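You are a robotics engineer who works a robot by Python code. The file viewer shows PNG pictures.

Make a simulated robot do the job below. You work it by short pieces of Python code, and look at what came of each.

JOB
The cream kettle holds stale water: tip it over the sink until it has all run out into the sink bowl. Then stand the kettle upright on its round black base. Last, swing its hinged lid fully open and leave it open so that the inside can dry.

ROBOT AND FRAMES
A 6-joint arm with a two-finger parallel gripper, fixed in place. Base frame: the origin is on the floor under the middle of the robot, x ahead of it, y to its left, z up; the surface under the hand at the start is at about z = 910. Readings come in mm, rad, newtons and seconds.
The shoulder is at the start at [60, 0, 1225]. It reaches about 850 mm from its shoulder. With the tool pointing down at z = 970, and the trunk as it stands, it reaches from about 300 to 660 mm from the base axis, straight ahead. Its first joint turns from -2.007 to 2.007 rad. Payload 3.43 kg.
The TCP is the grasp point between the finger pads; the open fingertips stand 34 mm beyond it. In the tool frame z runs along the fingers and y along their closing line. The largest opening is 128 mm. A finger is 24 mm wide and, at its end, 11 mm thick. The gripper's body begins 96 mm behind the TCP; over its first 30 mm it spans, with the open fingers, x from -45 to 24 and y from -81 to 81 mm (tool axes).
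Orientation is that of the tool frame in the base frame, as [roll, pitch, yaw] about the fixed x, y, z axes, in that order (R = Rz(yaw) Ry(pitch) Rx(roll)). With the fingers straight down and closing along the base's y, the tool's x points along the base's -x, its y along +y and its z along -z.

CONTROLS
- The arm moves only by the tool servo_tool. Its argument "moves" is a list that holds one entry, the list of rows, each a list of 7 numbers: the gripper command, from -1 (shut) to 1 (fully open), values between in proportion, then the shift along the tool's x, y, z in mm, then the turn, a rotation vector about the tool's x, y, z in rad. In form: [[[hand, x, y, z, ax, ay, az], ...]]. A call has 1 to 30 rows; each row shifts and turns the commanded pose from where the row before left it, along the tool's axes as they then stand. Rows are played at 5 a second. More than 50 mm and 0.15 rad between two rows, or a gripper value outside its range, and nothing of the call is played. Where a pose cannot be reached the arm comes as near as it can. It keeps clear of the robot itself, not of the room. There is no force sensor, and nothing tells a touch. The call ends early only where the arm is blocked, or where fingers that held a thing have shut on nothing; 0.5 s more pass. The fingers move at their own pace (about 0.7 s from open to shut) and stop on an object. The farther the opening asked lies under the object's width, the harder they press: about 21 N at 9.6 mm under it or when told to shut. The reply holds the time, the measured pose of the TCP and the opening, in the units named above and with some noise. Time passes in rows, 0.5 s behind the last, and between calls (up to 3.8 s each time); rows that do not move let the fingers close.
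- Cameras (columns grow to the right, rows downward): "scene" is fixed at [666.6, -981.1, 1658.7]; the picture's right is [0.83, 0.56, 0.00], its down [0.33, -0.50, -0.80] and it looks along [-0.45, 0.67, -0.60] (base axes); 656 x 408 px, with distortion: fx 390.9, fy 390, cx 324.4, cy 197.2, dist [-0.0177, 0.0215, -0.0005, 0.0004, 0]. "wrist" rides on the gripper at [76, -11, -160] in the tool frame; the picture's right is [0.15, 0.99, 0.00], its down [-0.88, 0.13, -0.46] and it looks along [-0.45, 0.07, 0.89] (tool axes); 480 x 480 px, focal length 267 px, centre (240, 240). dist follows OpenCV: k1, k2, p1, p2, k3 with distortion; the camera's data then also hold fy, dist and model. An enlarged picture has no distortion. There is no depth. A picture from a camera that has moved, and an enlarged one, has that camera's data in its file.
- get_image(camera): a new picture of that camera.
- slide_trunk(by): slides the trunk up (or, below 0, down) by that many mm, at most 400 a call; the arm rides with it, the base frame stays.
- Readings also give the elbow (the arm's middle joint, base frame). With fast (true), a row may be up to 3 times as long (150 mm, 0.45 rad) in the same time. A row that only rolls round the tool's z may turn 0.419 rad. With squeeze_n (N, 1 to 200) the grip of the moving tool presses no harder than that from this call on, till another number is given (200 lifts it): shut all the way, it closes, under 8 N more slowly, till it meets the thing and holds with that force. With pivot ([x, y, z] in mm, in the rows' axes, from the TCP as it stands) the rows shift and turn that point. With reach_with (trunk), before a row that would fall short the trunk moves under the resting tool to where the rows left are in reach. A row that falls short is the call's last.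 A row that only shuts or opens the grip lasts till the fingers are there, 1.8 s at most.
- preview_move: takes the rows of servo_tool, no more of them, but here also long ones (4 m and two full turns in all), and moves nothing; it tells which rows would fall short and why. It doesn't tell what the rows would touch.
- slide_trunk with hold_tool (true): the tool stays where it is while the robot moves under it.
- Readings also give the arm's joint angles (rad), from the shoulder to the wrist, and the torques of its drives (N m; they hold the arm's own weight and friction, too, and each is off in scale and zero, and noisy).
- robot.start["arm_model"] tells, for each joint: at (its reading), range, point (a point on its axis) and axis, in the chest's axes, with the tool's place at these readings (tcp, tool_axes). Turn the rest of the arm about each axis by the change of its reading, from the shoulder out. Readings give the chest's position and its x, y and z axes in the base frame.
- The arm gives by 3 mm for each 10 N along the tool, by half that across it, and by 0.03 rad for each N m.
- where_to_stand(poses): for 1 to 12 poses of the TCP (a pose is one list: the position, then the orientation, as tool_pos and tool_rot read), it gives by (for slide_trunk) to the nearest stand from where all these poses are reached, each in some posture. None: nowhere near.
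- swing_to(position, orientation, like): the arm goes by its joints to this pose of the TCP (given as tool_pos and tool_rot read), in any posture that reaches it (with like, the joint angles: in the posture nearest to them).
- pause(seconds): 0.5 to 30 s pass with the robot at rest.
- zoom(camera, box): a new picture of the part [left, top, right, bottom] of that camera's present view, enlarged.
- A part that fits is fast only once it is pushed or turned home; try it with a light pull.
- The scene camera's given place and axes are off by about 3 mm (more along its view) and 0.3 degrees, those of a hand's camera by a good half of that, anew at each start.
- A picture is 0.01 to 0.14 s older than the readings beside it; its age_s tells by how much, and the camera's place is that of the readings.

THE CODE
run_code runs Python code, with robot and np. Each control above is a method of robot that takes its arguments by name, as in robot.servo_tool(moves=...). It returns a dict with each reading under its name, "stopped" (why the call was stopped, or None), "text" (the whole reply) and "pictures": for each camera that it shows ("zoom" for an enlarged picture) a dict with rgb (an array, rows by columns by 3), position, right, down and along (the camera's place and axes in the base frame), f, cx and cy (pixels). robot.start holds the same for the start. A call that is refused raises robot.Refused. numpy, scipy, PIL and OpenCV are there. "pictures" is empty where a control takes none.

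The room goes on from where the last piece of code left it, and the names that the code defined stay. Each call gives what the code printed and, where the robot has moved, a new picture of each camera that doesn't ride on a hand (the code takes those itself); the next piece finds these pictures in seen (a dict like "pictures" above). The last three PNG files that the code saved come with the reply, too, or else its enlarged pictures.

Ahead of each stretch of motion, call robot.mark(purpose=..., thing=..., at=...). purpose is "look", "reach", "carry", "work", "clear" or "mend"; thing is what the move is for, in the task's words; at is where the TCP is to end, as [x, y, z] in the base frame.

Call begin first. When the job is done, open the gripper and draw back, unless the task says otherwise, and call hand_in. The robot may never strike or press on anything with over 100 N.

Request:
begin()

```text
The code runs in /workdir/runs/start0.
time: 0.0
tool_pos: [364.9, -250.9, 1364.6]
tool_rot: [3.141, 0.001, 3.141]
gripper_width: 127.8
joint angles: [0.689, 0.265, 0.0, 1.042, 0.0, 1.836, -0.689]
joint torques: [0.66, -7.06, 1.0, -5.61, 0.12, 0.02, 0.04]
elbow: [144.2, -69.2, 1499.3]
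trunk travel left (down, up): [-905.0, 85.0]
chest position: [-0.8, -1.4, 1224.6]
chest axes: [[1.0, 0.0002, 0.0], [-0.0002, 1.0, 0.0], [0.0, 0.0, 1.0]]
at 0 s; pictures: scene
```

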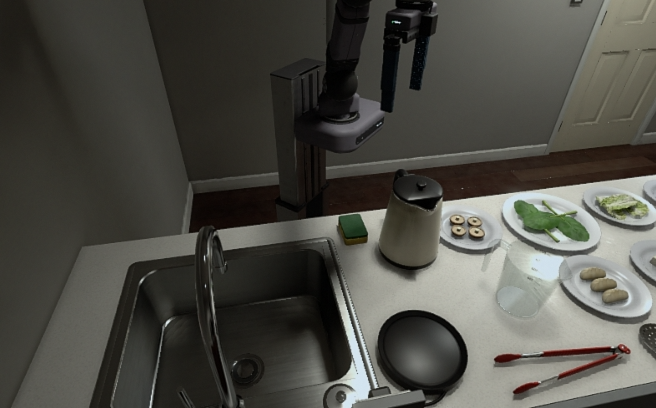

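```python
from PIL import Image
import json
print({k:v for k,v in robot.start.items() if k not in('pictures',)})
p=robot.start['pictures']['scene']; print({k:v for k,v in p.items() if k!='rgb'})
w=robot.get_image(camera='wrist'); pw=w['pictures']['wrist']; print({k:v for k,v in pw.items() if k!='rgb'})
Image.fromarray(pw['rgb']).resize((960,960),Image.LANCZOS).save('w0.png')
z=robot.zoom(camera='scene',box=[350,155,470,275]); pz=z['pictures']['zoom']; print({k:v for k,v in pz.items() if k!='rgb'}, pz['rgb'].shape)
Image.fromarray(pz['rgb']).save('z0.png')
Image.fromarray(p['rgb']).resize((1312,816),Image.LANCZOS).save('s0.png')
```

```text
{'stopped': None, 'text': 'time: 0.0\ntool_pos: [364.9, -250.9, 1364.6]\ntool_rot: [3.141, 0.001, 3.141]\ngripper_width: 127.8\njoint angles: [0.689, 0.265, 0.0, 1.042, 0.0, 1.836, -0.689]\njoint torques: [0.66, -7.06, 1.0, -5.61, 0.12, 0.02, 0.04]\nelbow: [144.2, -69.2, 1499.3]\ntrunk travel left (down, up): [-905.0, 85.0]\nchest position: [-0.8, -1.4, 1224.6]\nchest axes: [[1.0, 0.0002, 0.0], [-0.0002, 1.0, 0.0], [0.0, 0.0, 1.0]]', 'time': 0.0, 'tool_pos': [364.9, -250.9, 1364.6], 'tool_rot': [3.141, 0.001, 3.141], 'gripper_width': 127.8, 'joint angles': [0.689, 0.265, 0.0, 1.042, 0.0, 1.836, -0.689], 'joint torques': [0.66, -7.06, 1.0, -5.61, 0.12, 0.02, 0.04], 'elbow': [144.2, -69.2, 1499.3], 'trunk travel left (down, up)': [-905.0, 85.0], 'chest position': [-0.8, -1.4, 1224.6], 'chest axes': [[1.0, 0.0002, 0.0], [-0.0002, 1.0, 0.0], [0.0, 0.0, 1.0]], 'arm_model': {'at': [0.68853, 0.26459, 0.0, 1.04109, 0.0, 1.83591, -0.68888], 'range': [[-1.95477, 1.95477], [-0.31416, 2.70526], [0.0, 0.0], [0.03491, 2.56563], [-2.86234, 2.86234], [-2.00713, 2.00713], [-3.00197, 3.00197]], 'point': [[60.0, 0.0, -100.0], [60.0, 0.0, 0.0], [78.0, -14.8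, 86.0], [146.0, -70.8, 277.5], [211.2, -124.4, 336.7], [364.7, -250.8, 390.7], [364.7, -250.8, 320.7]], 'axis': [[0.0, 0.0, -1.0], [0.6355, 0.7721, 0.0], [0.0, 0.0, 0.0], [0.6355, 0.7721, 0.0], [0.7452, -0.6133, 0.262], [0.6355, 0.7721, 0.0], [0.0, -0.0001, -1.0]], 'slides': [False, False, False, False, False, False, False], 'tcp': [364.7, -250.8, 139.7], 'tool_axes': [[-1.0, -0.0002, 0.0], [-0.0002, 1.0, -0.0001], [0.0, -0.0001, -1.0]]}}
{'position': array([ 666.6, -981.1, 1658.7]), 'right': array([0.8302, 0.5574, 0.    ]), 'down': array([ 0.3326, -0.4954, -0.8024]), 'along': array([-0.4473,  0.6662, -0.5967]), 'f': 390.9, 'cx': 324.4, 'cy': 197.2, 'fy': 390.0, 'dist': array([-0.0177,  0.0215, -0.0005,  0.0004,  0.    ]), 'model': 'radial', 'age_s': 0.092}
{'position': array([ 288.6, -262.7, 1523.1]), 'right': array([-0.148,  0.989,  0.   ]), 'down': array([0.8798, 0.1316, 0.4567]), 'along': array([ 0.4517,  0.0676, -0.8896]), 'f': 267.4, 'cx': 240.0, 'cy': 240.0, 'age_s': 0.031}
{'position': array([ 666.6, -981.1, 1658.7]), 'right': array([0.8302, 0.5574, 0.    ]), 'down': array([ 0.3326, -0.4954, -0.8024]), 'along': array([-0.4473,  0.6662, -0.5967]), 'f': 1335.3, 'cx': 35.0, 'cy': 144.4, 'age_s': 0.092} (412, 656, 3)
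at 0 s; pictures: w0.png, z0.png, s0.png
```

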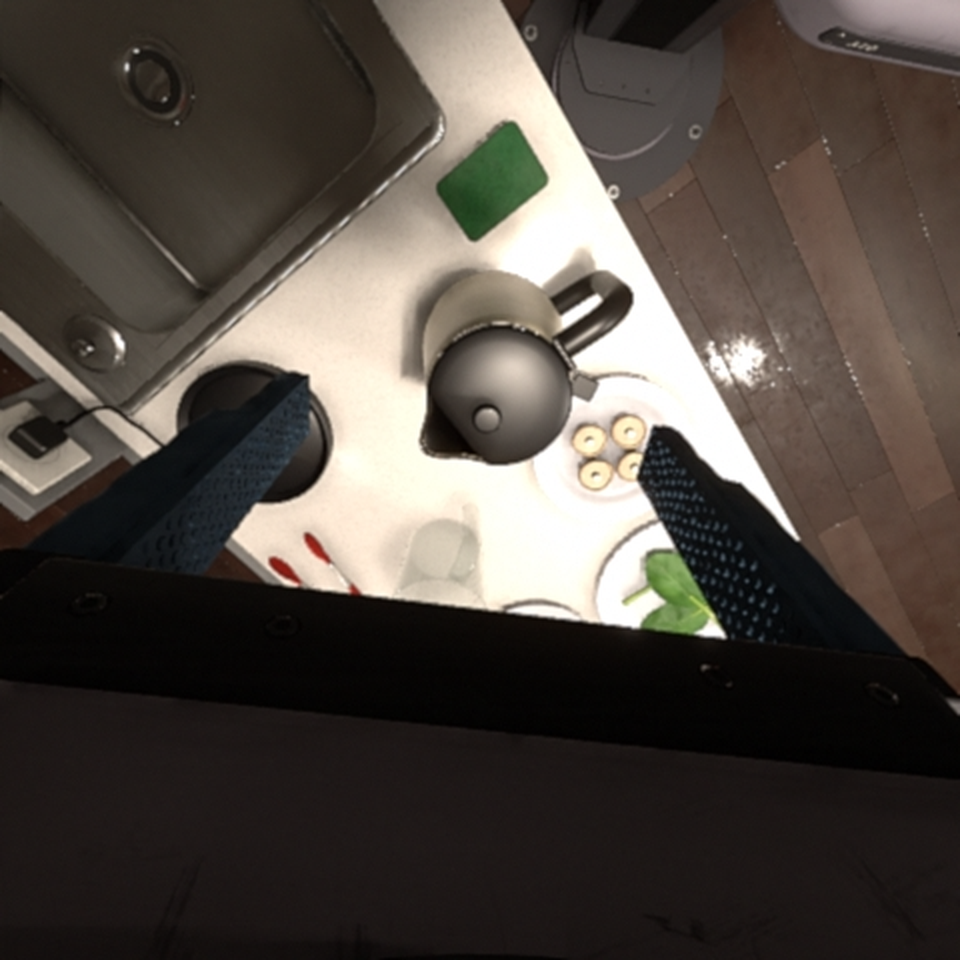

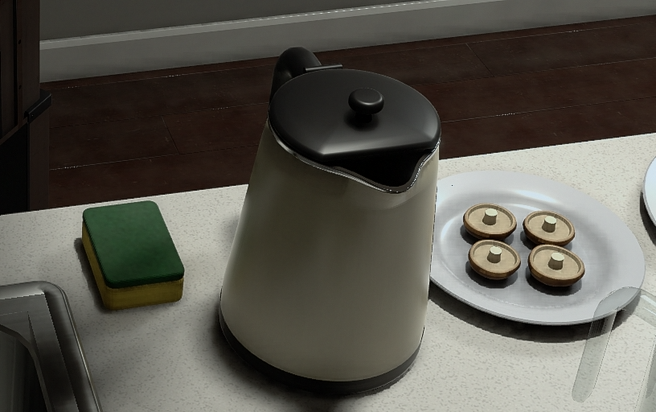

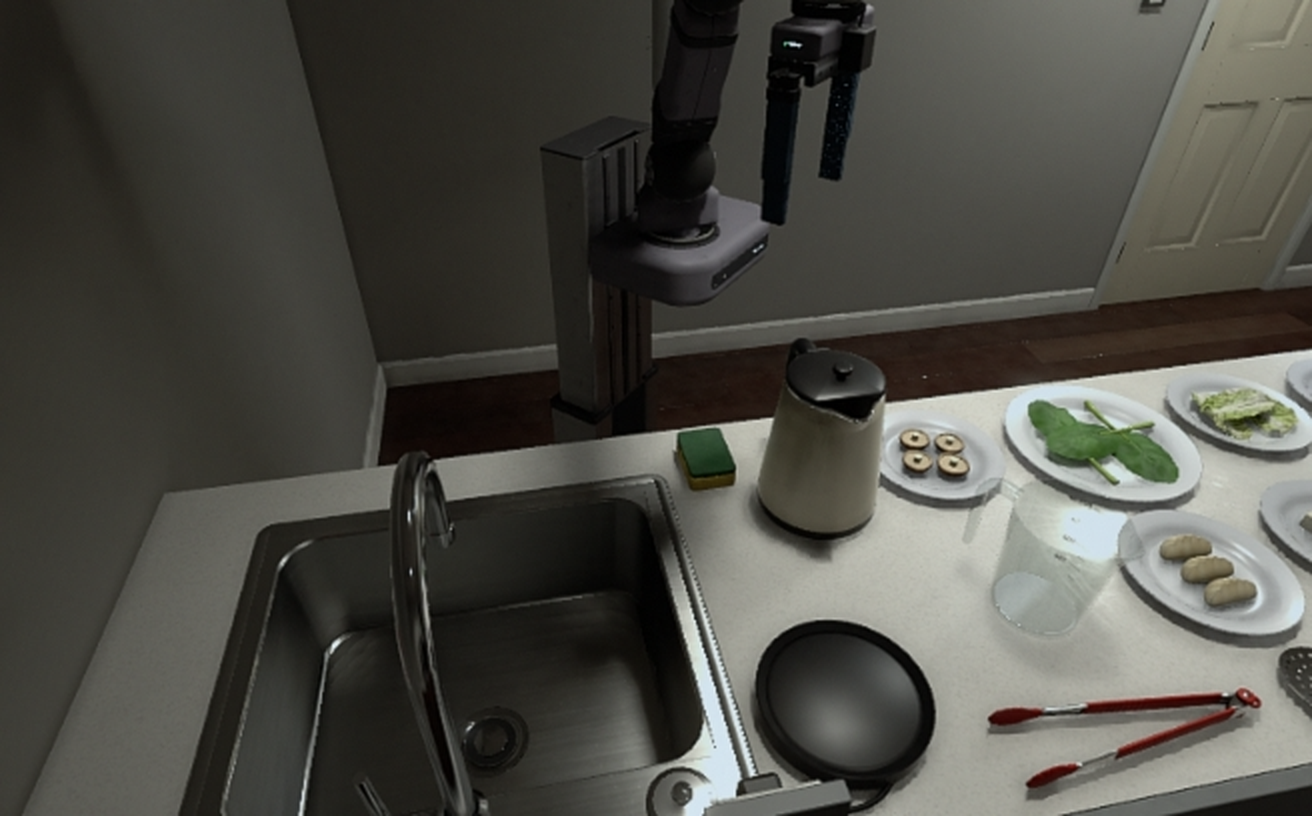

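```python
import cv2
from scipy.spatial.transform import Rotation as Rot
def ray(p,u,v):
    if 'dist' in p:
        K=np.array([[p['f'],0,p['cx']],[0,p['fy'],p['cy']],[0,0,1]])
        x,y=cv2.undistortPoints(np.array([[[u,v]]],float),K,np.array(p['dist'])).ravel()
    else:
        x=(u-p['cx'])/p['f']; y=(v-p['cy'])/p['f']
    d=p['along']+x*p['right']+y*p['down']; return np.array(p['position'],float),d/np.linalg.norm(d)
def onz(p,u,v,z):
    o,d=ray(p,u,v); return o+d*(z-o[2])/d[2]
def proj(p,X):
    X=np.atleast_2d(np.array(X,float))-p['position']
    c=np.stack([X@p['right'],X@p['down'],X@p['along']],1)
    if 'dist' in p:
        K=np.array([[p['f'],0,p['cx']],[0,p['fy'],p['cy']],[0,0,1]])
        return cv2.projectPoints(c,np.zeros(3),np.zeros(3),K,np.array(p['dist']))[0].reshape(-1,2)
    return np.stack([p['cx']+p['f']*c[:,0]/c[:,2],p['cy']+p['f']*c[:,1]/c[:,2]],1)
def tri(*obs):
    A=np.zeros((3,3));b=np.zeros(3);L=[]
    for p,u,v in obs:
        o,d=ray(p,u,v);M=np.eye(3)-np.outer(d,d);A+=M;b+=M@o;L.append((M,o))
    X=np.linalg.solve(A,b); return X.round(1),[round(float(np.linalg.norm(M@(X-o))),1) for M,o in L]
def save(p,name,s=1,gamma=1):
    a=p['rgb']
    if gamma!=1: a=(255*(a/255.)**gamma).astype(np.uint8)
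    im=Image.fromarray(a)
    if s!=1: im=im.resize((int(im.width*s),int(im.height*s)),Image.LANCZOS)
    im.save(name)
def zoom(cam,box): return robot.zoom(camera=cam,box=box)['pictures']['zoom']
S0=p;W0=pw
wk=zoom('wrist',[200,120,325,245]); save(wk,'a.png',2,0.7)
sk=zoom('scene',[380,160,460,220]); save(sk,'b.png',2,0.6)
sb=zoom('scene',[340,295,490,408]); save(sb,'c.png',2,0.6)
print(wk['rgb'].shape,sk['rgb'].shape,sb['rgb'].shape)
```

```text
(480, 480, 3) (412, 656, 3) (412, 656, 3)
at 0 s; pictures: a.png, b.png, c.png
```

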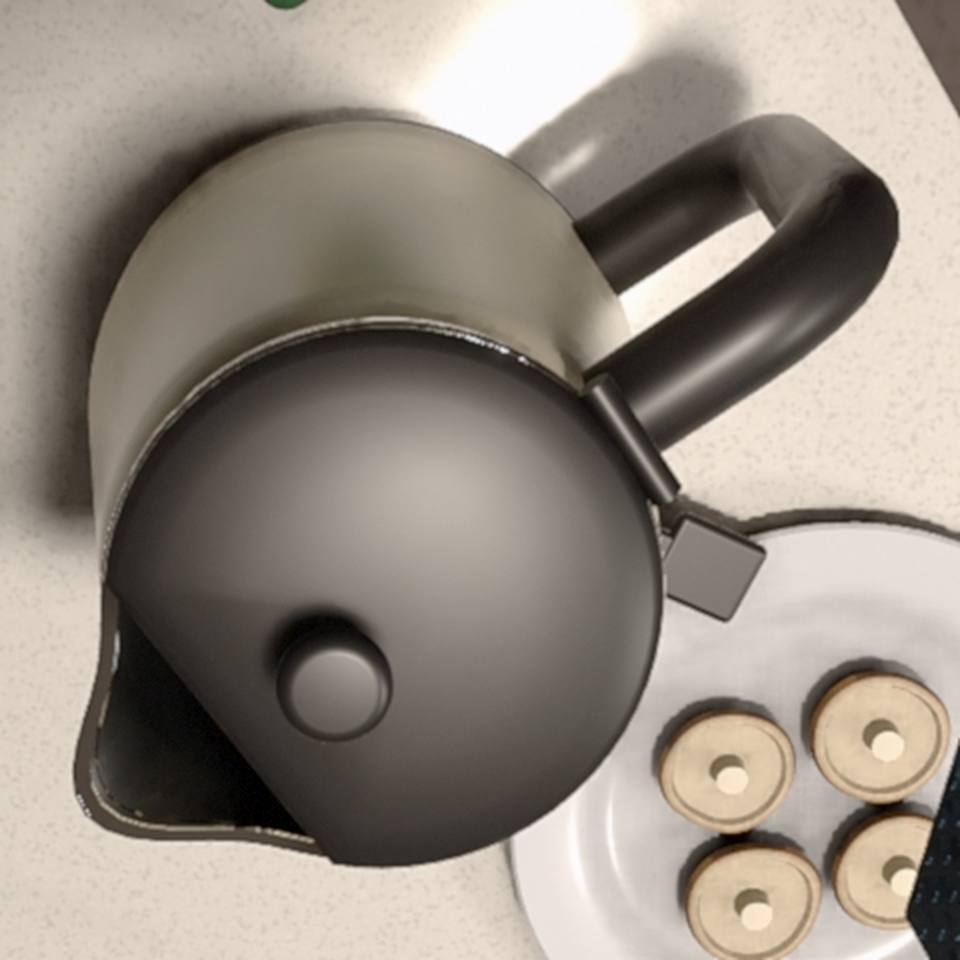

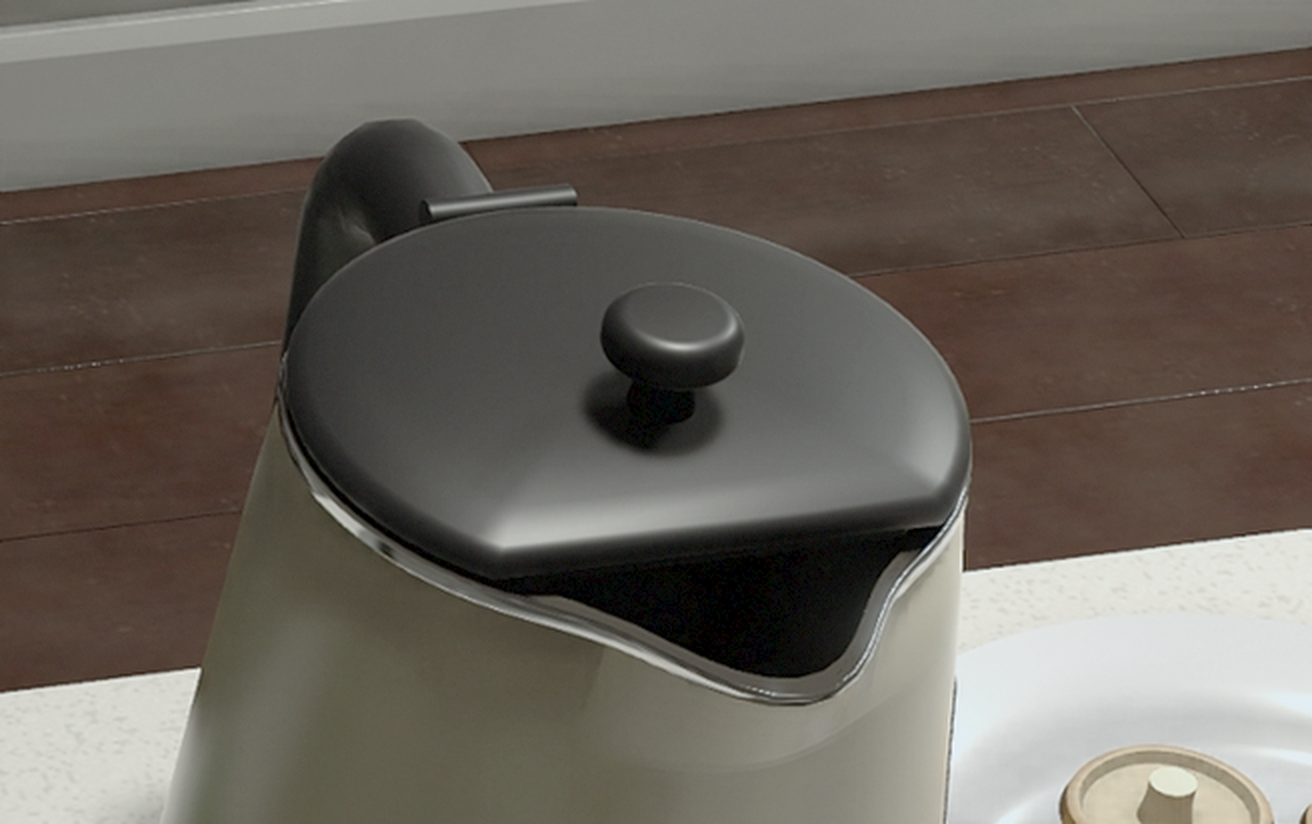

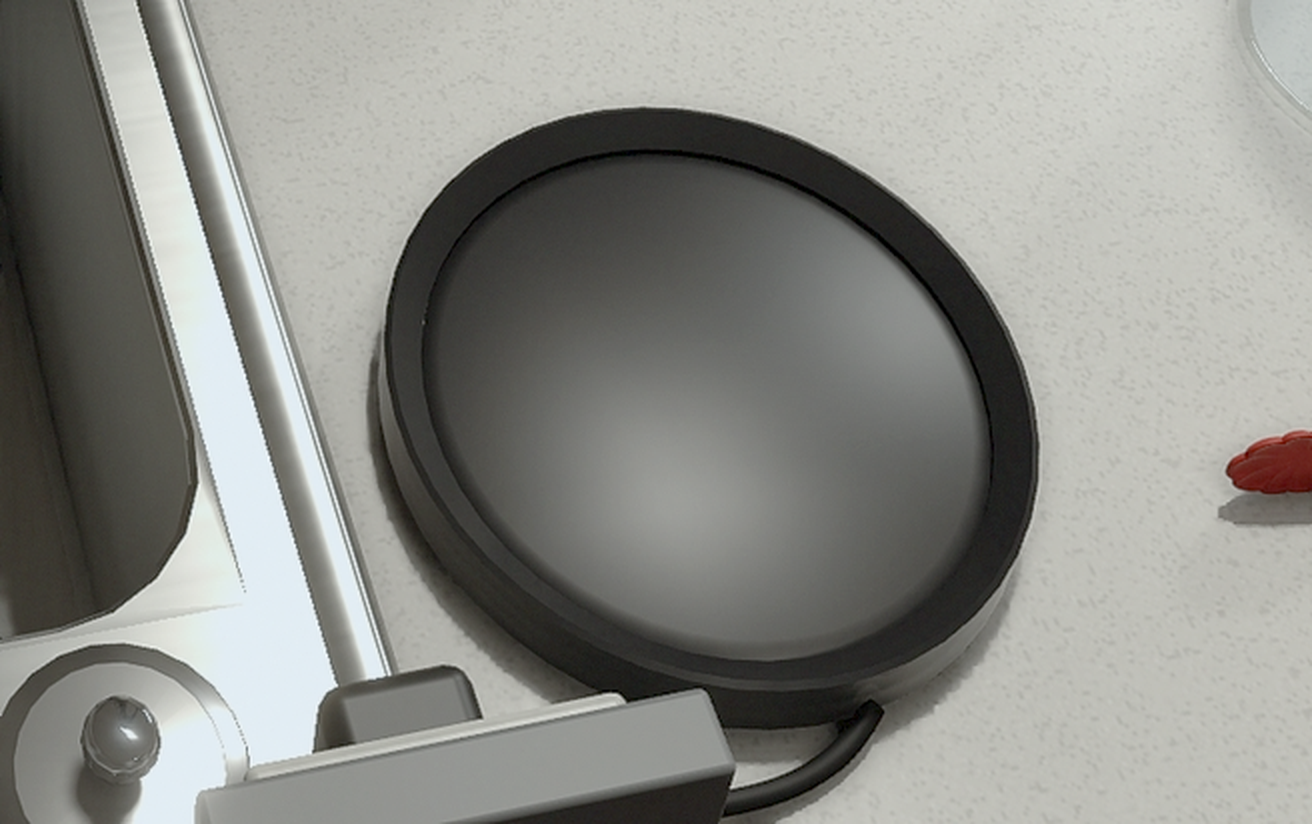

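```python
def T(a,b): return tri((wk,a[0]/2,a[1]/2),(sk,b[0]/2,b[1]/2))
print('knob top',T((335,690),(673,315)))
print('hinge a',T((596,381),(426,211)))
print('hinge b',T((671,496),(576,195)))
print('lid corner a',T((107,582),(497,575)))
print('lid corner b',T((333,862),(945,520)))
print('spout tip',T((88,815),(815,698)))
print('mush',tri((wk,731/2,779/2),(pz,496,249)),tri((wk,887/2,744/2),(pz,490,213)))
print('sponge', tri((W0,475/2,240/2),(pz,184,277)),tri((W0,549/2,181/2),(pz,153,201)))
# sink corners
for n,(u,v) in dict(sink_outer=(665,476),sink_outer2=(262,527),bowl_c1=(640,500),bowl_c2=(290,545),bowl_c3=(700,745),cnt1=(165,493),cnt2=(1310,352),cnt_far=(1310,765),tongs=(990,715),jug=(1035,605)).items():
    print(n,onz(S0,u/2,v/2,910).round())
print('drain',tri((S0,493/2,742/2),(W0,155/2,80/2)))
print('sinkcorner',tri((S0,663/2,476/2),(W0,445/2,130/2)))
print('popup knob',tri((sb,121/2,735/2),(W0,82/2,348/2)))
ws=zoom('wrist',[0,120,180,300]); save(ws,'a.png',2,0.6)
sf=zoom('scene',[70,205,400,408]); save(sf,'b.png',2,0.6)
wh=zoom('wrist',[255,125,335,205]); save(wh,'c.png',2,0.6)
```

```text
knob top (array([ 433.6, -234.3, 1141.5]), [3.1, 3.1])
hinge a (array([ 371.5, -191.8, 1116.8]), [3.1, 3.1])
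hinge b (array([ 392.1, -171.8, 1116.6]), [3.4, 3.4])
lid corner a (array([ 427. , -282.8, 1114.2]), [2.8, 2.8])
lid corner b (array([ 483.9, -226.6, 1113.9]), [3.1, 3.1])
spout tip (array([ 482.3, -281.3, 1110.9]), [3.4, 3.4])
mush (array([518.3, -95.4, 943.4]), [3.4, 3.4]) (array([499.5, -51.4, 942.7]), [2.6, 2.6])
sponge (array([ 322.4, -261.6,  940.6]), [3.2, 3.2]) (array([ 260.4, -201. ,  949.4]), [1.7, 1.7])
sink_outer [ 232. -293.  910.]
sink_outer2 [-153. -670.  910.]
bowl_c1 [ 230. -352.  910.]
bowl_c2 [ -95. -669.  910.]
bowl_c3 [ 477. -607.  910.]
cnt1 [-320. -706.  910.]
cnt2 [988. 595. 910.]
cnt_far [ 981. -291.  910.]
tongs [ 710. -412.  910.]
jug [ 716. -238.  910.]
drain (array([ 217.4, -662.3,  741.2]), [3.1, 3.1])
sinkcorner (array([ 232.7, -303.9,  919.6]), [2.5, 2.5])
popup knob (array([ 491.7, -670.1,  938.8]), [2.5, 2.5])
at 0 s; pictures: a.png, b.png, c.png
```

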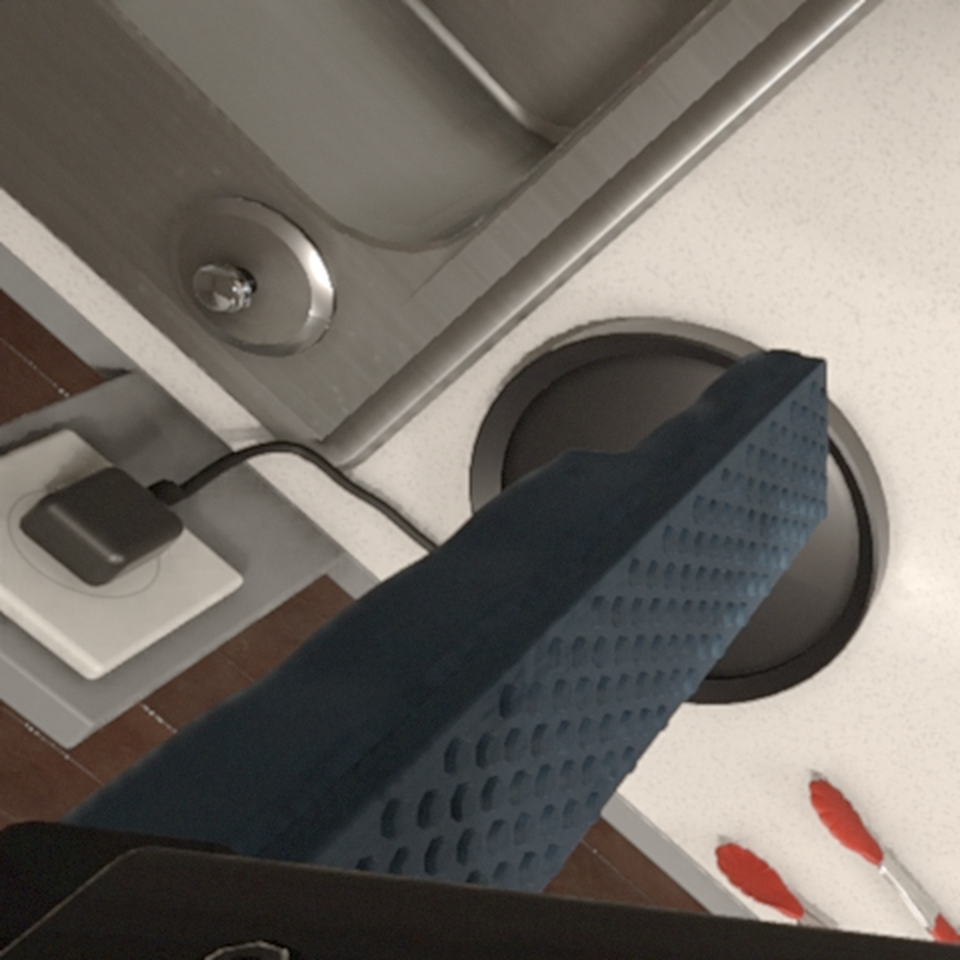

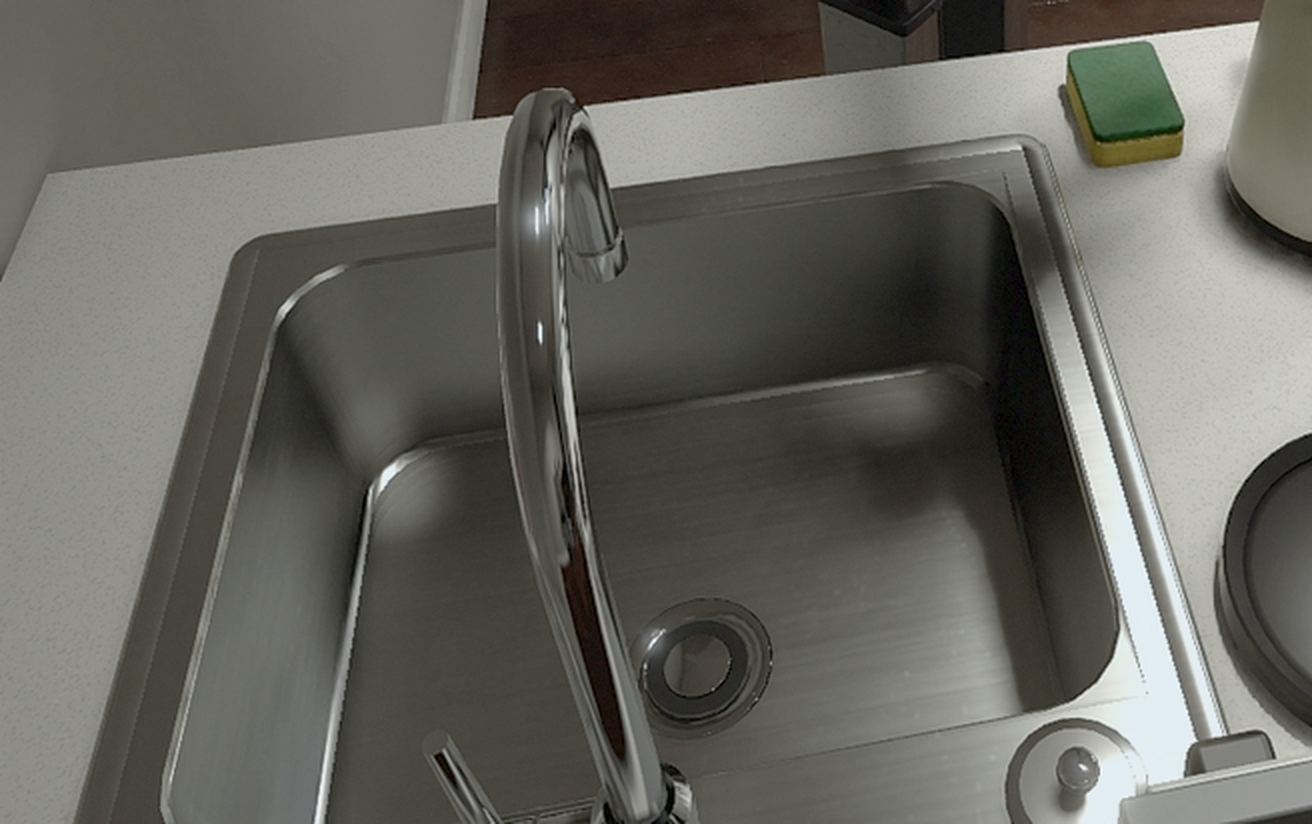

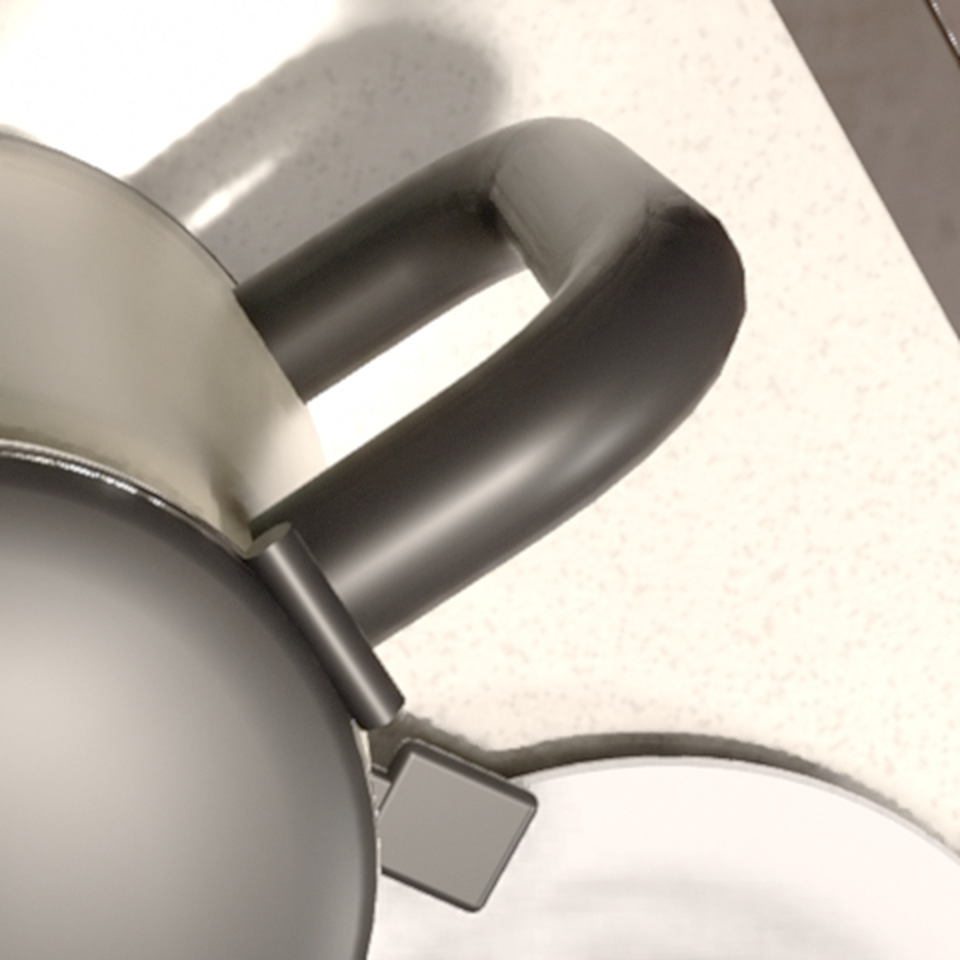

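```python
sg=zoom('scene',[350,0,470,120]); save(sg,'a.png',2,0.5)
wf=zoom('wrist',[110,140,370,330]); save(wf,'b.png',2,0.6)
sk2=zoom('scene',[370,165,450,275]); save(sk2,'c.png',2,0.6)
s2=2**-.5
def ab(X): X=np.array(X,float); return np.stack([(X[...,0]-X[...,1])*s2,(X[...,0]+X[...,1])*s2,X[...,2]],-1)
def xy(A): A=np.array(A,float); return np.stack([(A[...,0]+A[...,1])*s2,(-A[...,0]+A[...,1])*s2,A[...,2]],-1)
R0=Rot.from_euler('xyz',robot.start['tool_rot']).as_matrix(); P0=np.array(robot.start['tool_pos'])
for q in [(12,64,34),(-12,64,34),(12,75,34),(-12,75,34),(12,-64,34),(-12,-64,34),(12,-75,34),(-12,-75,34)]:
    X=P0+R0@np.array(q); print(q,(proj(sg,X)*2).round(),(proj(wf,X)*2).round())
```

```text
(12, 64, 34) [[632. 628.]] [[795. 396.]]
(-12, 64, 34) [[702. 644.]] [[763. 498.]]
(12, 75, 34) [[647. 618.]] [[846. 403.]]
(-12, 75, 34) [[715. 633.]] [[811. 504.]]
(12, -64, 34) [[450. 766.]] [[173. 307.]]
(-12, -64, 34) [[524. 786.]] [[172. 417.]]
(12, -75, 34) [[432. 779.]] [[118. 299.]]
(-12, -75, 34) [[507. 799.]] [[119. 410.]]
at 0 s; pictures: a.png, b.png, c.png
```

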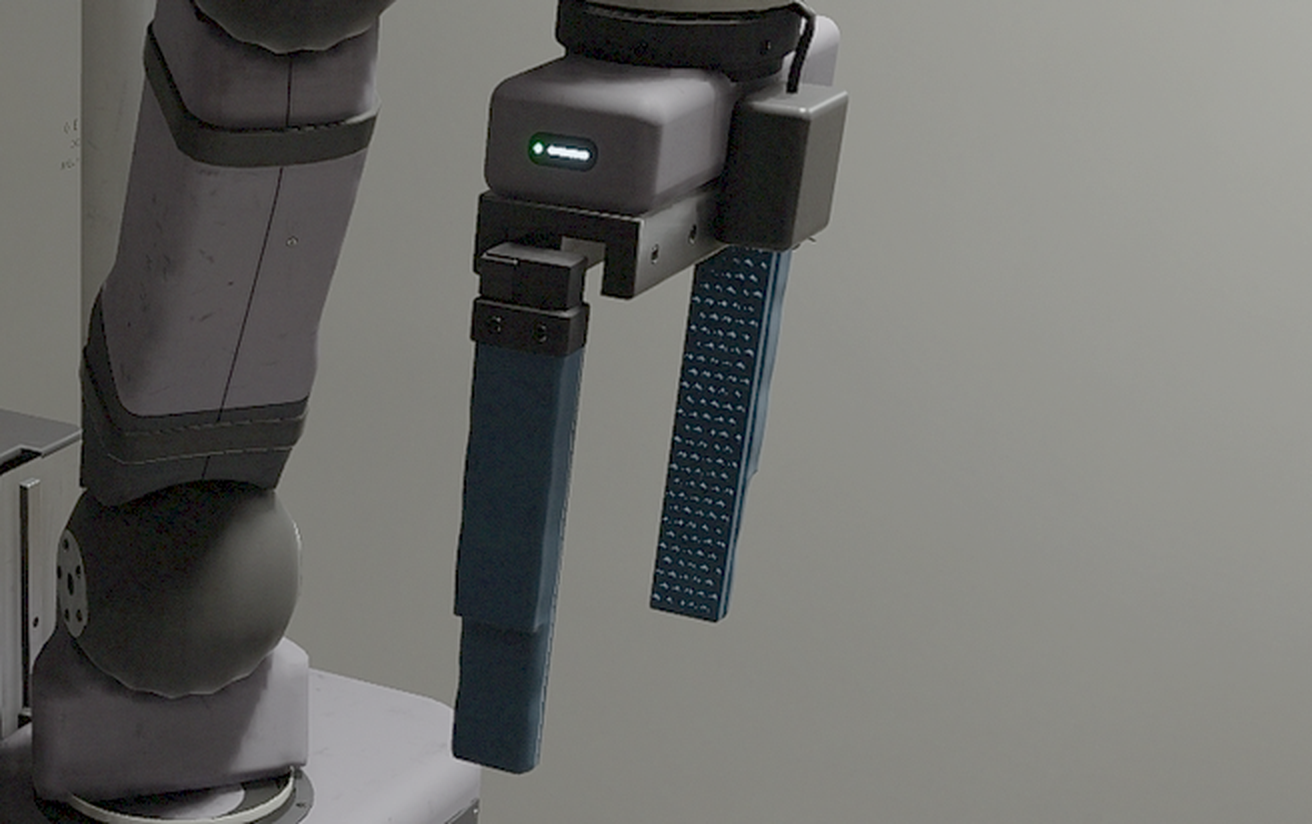

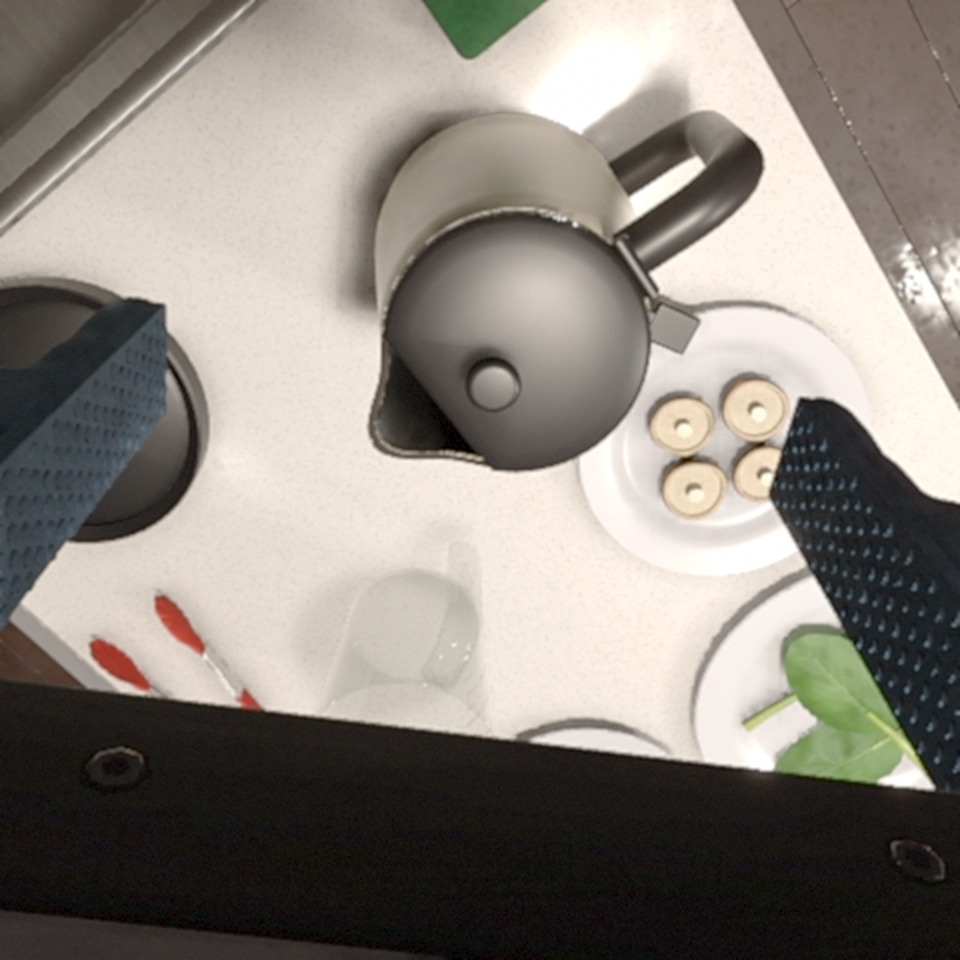

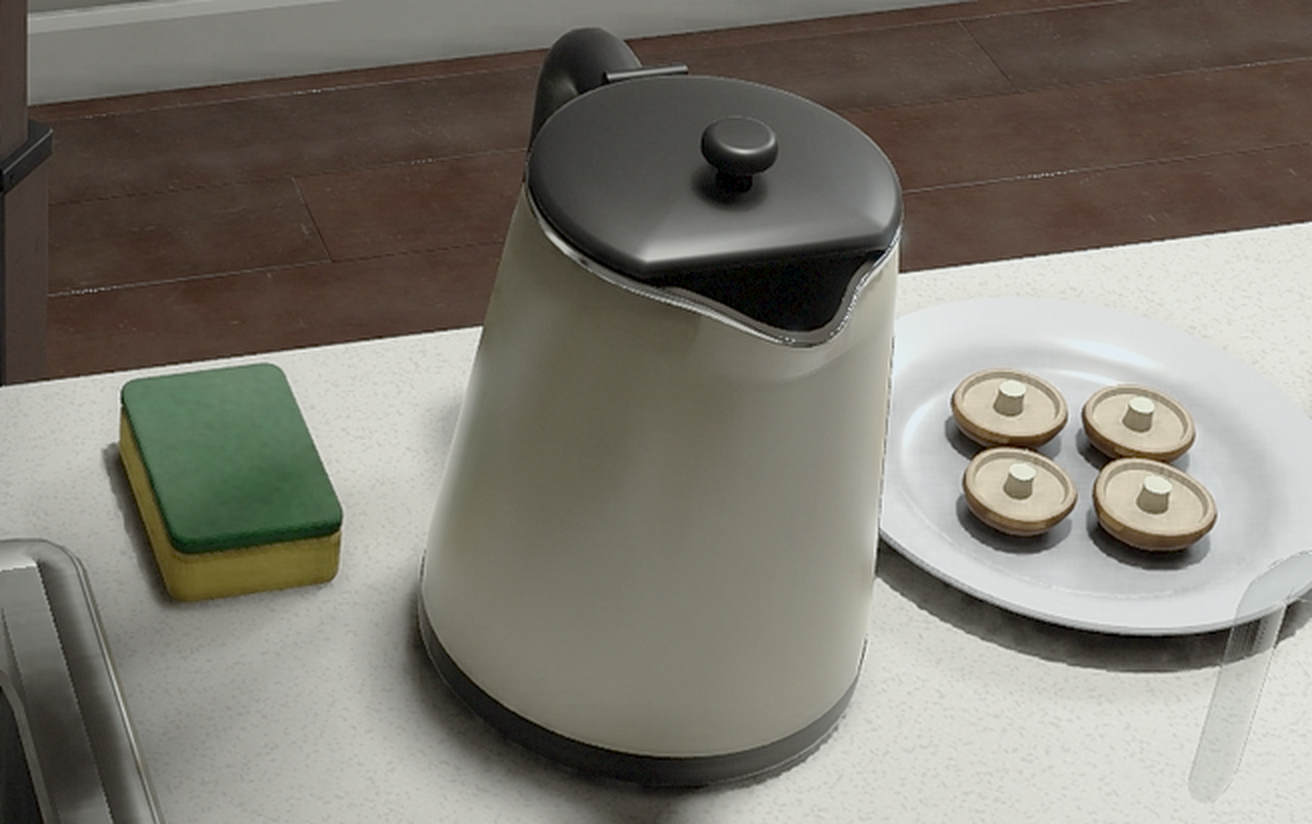

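```python
from scipy.optimize import least_squares
def corr(p,c):
    q=dict(p); B=np.stack([p['right'],p['down'],p['along']],1)
    q['position']=np.array(p['position'])+B@c[:3]
    B2=B@Rot.from_rotvec(c[3:]).as_matrix(); q['right'],q['down'],q['along']=B2.T
    return q
def isscene(p): return abs(p['position'][1]+981.1)<1
def h(p,u,v): return (p,u/2,v/2)
tracks={'knob':[h(wk,335,690),h(sk,673,315)],'ha':[h(wk,596,381),h(sk,426,211)],'hb':[h(wk,671,496),h(sk,576,195)],
'la':[h(wk,107,582),h(sk,497,575)],'lb':[h(wk,333,862),h(sk,945,520)],
'm1':[h(wk,731,779),h(sk2,1022,472)],'m2':[h(wk,887,744),h(sk2,1012,388)],'m3':[h(wk,756,915),h(sk2,1158,485)],
'drain':[h(S0,493,742),h(W0,155,80)],'pop':[h(sb,121,735),h(ws,218,287)]}
known=[(P0+R0@np.array(q),h(sg,*uv)) for q,uv in [((12,65,34),(650,607)),((-12,65,34),(717,622)),((12,-75,34),(452,756)),((-12,-75,34),(528,774))]]
known+=[(P0+R0@np.array(q),h(wf,*uv)) for q,uv in [((12,65,34),(800,398)),((-12,65,34),(770,497)),((12,-65,34),(165,305)),((-12,-65,34),(166,413))]]
CS=np.zeros(6);CW=np.zeros(6)
def C(p): return corr(p,CS if isscene(p) else CW)
def BA(verbose=True):
    global CS,CW
    names=list(tracks); X0=np.array([tri(*tracks[n])[0] for n in names])
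    def res(x):
        cs,cw=x[:6],x[6:12]; r=[cs/np.array([3,3,5,.005,.005,.005]),cw/np.array([1.8,1.8,3,.003,.003,.003])]
        def e(X,o,sig):
            p,u,v=o; q=corr(p,cs if isscene(p) else cw); d=np.linalg.norm(X-q['position'])
            return (proj(q,X)[0]-[u,v])*d/p['f']/sig
        for i,n in enumerate(names):
            for o in tracks[n]: r.append(e(x[12+3*i:15+3*i],o,0.6 if o[0]['f']>500 else 1.5))
        for X,o in known: r.append(e(X,o,1.0))
        return np.concatenate(r)
    s=least_squares(res,np.r_[CS,CW,X0.ravel()],x_scale='jac'); CS,CW=s.x[:6],s.x[6:12]
    PT={n:s.x[12+3*i:15+3*i] for i,n in enumerate(names)}
    if verbose:
        print(CS.round(4),CW.round(4),'cost',s.cost)
        for n in names: print(n,PT[n].round(1),ab(PT[n]).round(1))
    return PT
np.set_printoptions(suppress=True,linewidth=160)
PT=BA()
def circ(obs,x0,fixz=None):
    def r(x):
        z=x[2] if fixz is None else fixz
        return [np.linalg.norm(onz(C(p),u,v,z)[:2]-x[:2])-x[3] for p,u,v in obs]
    s=least_squares(r,x0); 
    if fixz is not None: s.x[2]=fixz
    return s.x.round(1),ab(s.x[:3]).round(1),np.abs(s.fun).max().round(1)
print('lid',circ([h(wk,*q) for q in [(390,330),(663,590),(380,866),(130,495),(580,780),(200,402),(560,378)]]+[h(sk,*q) for q in [(287,375),(970,440),(360,510),(860,282)]],[424,-224,1115,58]))
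print('bottom',circ([h(wk,*q) for q in [(360,119),(90,400),(160,215),(520,168),(620,300)]]+[h(sk2,*q) for q in [(422,590),(660,755),(500,704),(800,723),(855,665)]],[424,-224,925,75]))
print('bottom edge',circ([h(sk2,*q) for q in [(420,625),(660,786),(500,732),(800,748),(852,690)]],[424,-224,925,75],910))
ob=[h(sb,*q) for q in [(645,107),(388,310),(1038,440),(780,690),(900,203),(500,148),(480,560),(980,602)]]+[h(ws,*q) for q in [(620,333),(472,480),(520,370),(875,550),(730,702),(830,660)]]
print('base outer',circ(ob,[560,-510,930,85]))
ib=[h(sb,*q) for q in [(660,150),(423,340),(992,440),(760,660),(850,212),(520,184),(930,591)]]+[h(ws,*q) for q in [(640,356),(502,470),(550,388),(862,540),(730,678),(810,645)]]
print('base inner',circ(ib,[560,-510,930,75]))
```

```text
[-4.4303  3.3114 -2.4921 -0.0044 -0.0012  0.0001] [-0.1005 -0.0314  2.1145  0.0008  0.0005 -0.0016] cost 6.256163847708085
knob [ 433.3 -235.4 1134.1] [ 472.8  139.9 1134.1]
ha [ 370.6 -192.3 1108.3] [ 398.1  126.1 1108.3]
hb [ 391.3 -172.1 1108.3] [ 398.4  155.  1108.3]
la [ 426.8 -284.5 1106.4] [ 502.9  100.6 1106.4]
lb [ 483.9 -227.6 1106.5] [ 503.1  181.2 1106.5]
m1 [518.9 -94.8 931.9] [433.9 299.9 931.9]
m2 [499.8 -50.5 933.3] [389.1 317.7 933.3]
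m3 [563.5 -75.6 933.3] [451.9 345.  933.3]
drain [ 215.3 -669.1  730.1] [ 625.3 -320.9  730.1]
pop [ 492.4 -675.6  930.9] [ 825.9 -129.6  930.9]
lid (array([ 424.7, -225.9, 1107.3,   59.1]), array([ 460.1,  140.6, 1107.3]), np.float64(2.3))
bottom (array([ 424. , -226.5,  922.6,   78.2]), array([460. , 139.7, 922.6]), np.float64(0.8))
bottom edge (array([ 424.8, -227.8,  910. ,   78.2]), array([461.5, 139.3, 910. ]), np.float64(1.0))
base outer (array([ 575.7, -494.6,  927.7,   90. ]), array([756.8,  57.3, 927.7]), np.float64(1.3))
base inner (array([ 575.9, -493.5,  921.5,   79.4]), array([756.2,  58.2, 921.5]), np.float64(1.2))
at 0 s; pictures: none, as the robot has not moved
```

```python
def onb(p,u,v,b):
    o,d=ray(C(p),u,v); o=ab(o); d=ab(d); return (o+d*(b-o[1])/d[1])
for q in [(320,585),(450,495),(560,410),(640,330),(680,270),(560,185),(500,205),(400,265),(275,345)]:
    print(q,onb(*h(wh,*q),140.5).round(1))
print('switch')
for z in (930,950,1000,1050,1080):
    print(z,[ab(onz(C(wh),u/2,v/2,z)).round()[:2] for u,v in [(412,745),(538,800),(478,912),(372,860)]])
print('faucet')
for q in [(640,820),(590,650),(545,480),(527,300),(527,180),(550,115),(585,170),(600,265)]:
    print(q,onb(*h(sf,*q),-321).round())
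print('bowl')
for q in [(350,265),(930,185),(1025,260),(1115,610),(1040,712),(275,325),(165,780)]:
    print(q,ab(onz(C(sf),q[0]/2,q[1]/2,912)).round())
print('socket',tri((C(ws),70/2,748/2),(C(sb),705/2,690/2)),ab(tri((C(ws),70/2,748/2),(C(sb),735/2,765/2))[0]),tri((C(ws),70/2,748/2),(C(sb),735/2,765/2))[1],ab(tri((C(ws),70/2,748/2),(C(sb),705/2,690/2))[0]))
# rectified side view of handle
A,Z=np.meshgrid(np.arange(300,440,0.2),np.arange(1130,900,-0.2))
X=xy(np.stack([A,np.full_like(A,140.5),Z],-1)).reshape(-1,3)
uv=proj(C(wh),X).reshape(*A.shape,2).astype(np.float32)
Image.fromarray((255*(cv2.remap(wh['rgb'],uv[...,0],uv[...,1],cv2.INTER_CUBIC)/255.)**.6).astype(np.uint8)).save('a.png')
```

```text
(320, 585) [ 396.7  140.5 1088.9]
(450, 495) [ 376.5  140.5 1089.4]
(560, 410) [ 359.   140.5 1086.4]
(640, 330) [ 344.4  140.5 1076.8]
(680, 270) [ 334.7  140.5 1063.5]
(560, 185) [333.3 140.5 977.8]
(500, 205) [341.3 140.5 963.6]
(400, 265) [359.1 140.5 955.6]
(275, 345) [382.9 140.5 948.4]
switch
930 [array([401., 221.]), array([388., 244.]), array([408., 256.]), array([419., 235.])]
950 [array([401., 214.]), array([388., 236.]), array([408., 248.]), array([418., 228.])]
1000 [array([400., 197.]), array([388., 217.]), array([406., 228.]), array([416., 210.])]
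1050 [array([399., 180.]), array([388., 198.]), array([405., 208.]), array([413., 192.])]
1080 [array([398., 170.]), array([388., 187.]), array([404., 196.]), array([412., 181.])]
faucet
(640, 820) [ 841. -321.  993.]
(590, 650) [ 838. -321. 1119.]
(545, 480) [ 831. -321. 1212.]
(527, 300) [ 790. -321. 1255.]
(527, 180) [ 745. -321. 1268.]
(550, 115) [ 676. -321. 1239.]
(585, 170) [ 627. -321. 1161.]
(600, 265) [ 644. -321. 1117.]
bowl
(350, 265) [ 415. -514.  912.]
(930, 185) [ 415. -137.  912.]
(1025, 260) [494. -87. 912.]
(1115, 610) [742. -90. 912.]
(1040, 712) [ 787. -139.  912.]
(275, 325) [ 458. -552.  912.]
(165, 780) [ 739. -553.  912.]
socket (array([ 623.9, -660.6, 1074.8]), [2.2, 2.2]) [ 919.73379029  -24.96086938 1065.8       ] [0.1, 0.1] [ 908.27866043  -25.95081887 1074.8       ]
at 0 s; pictures: a.png
```

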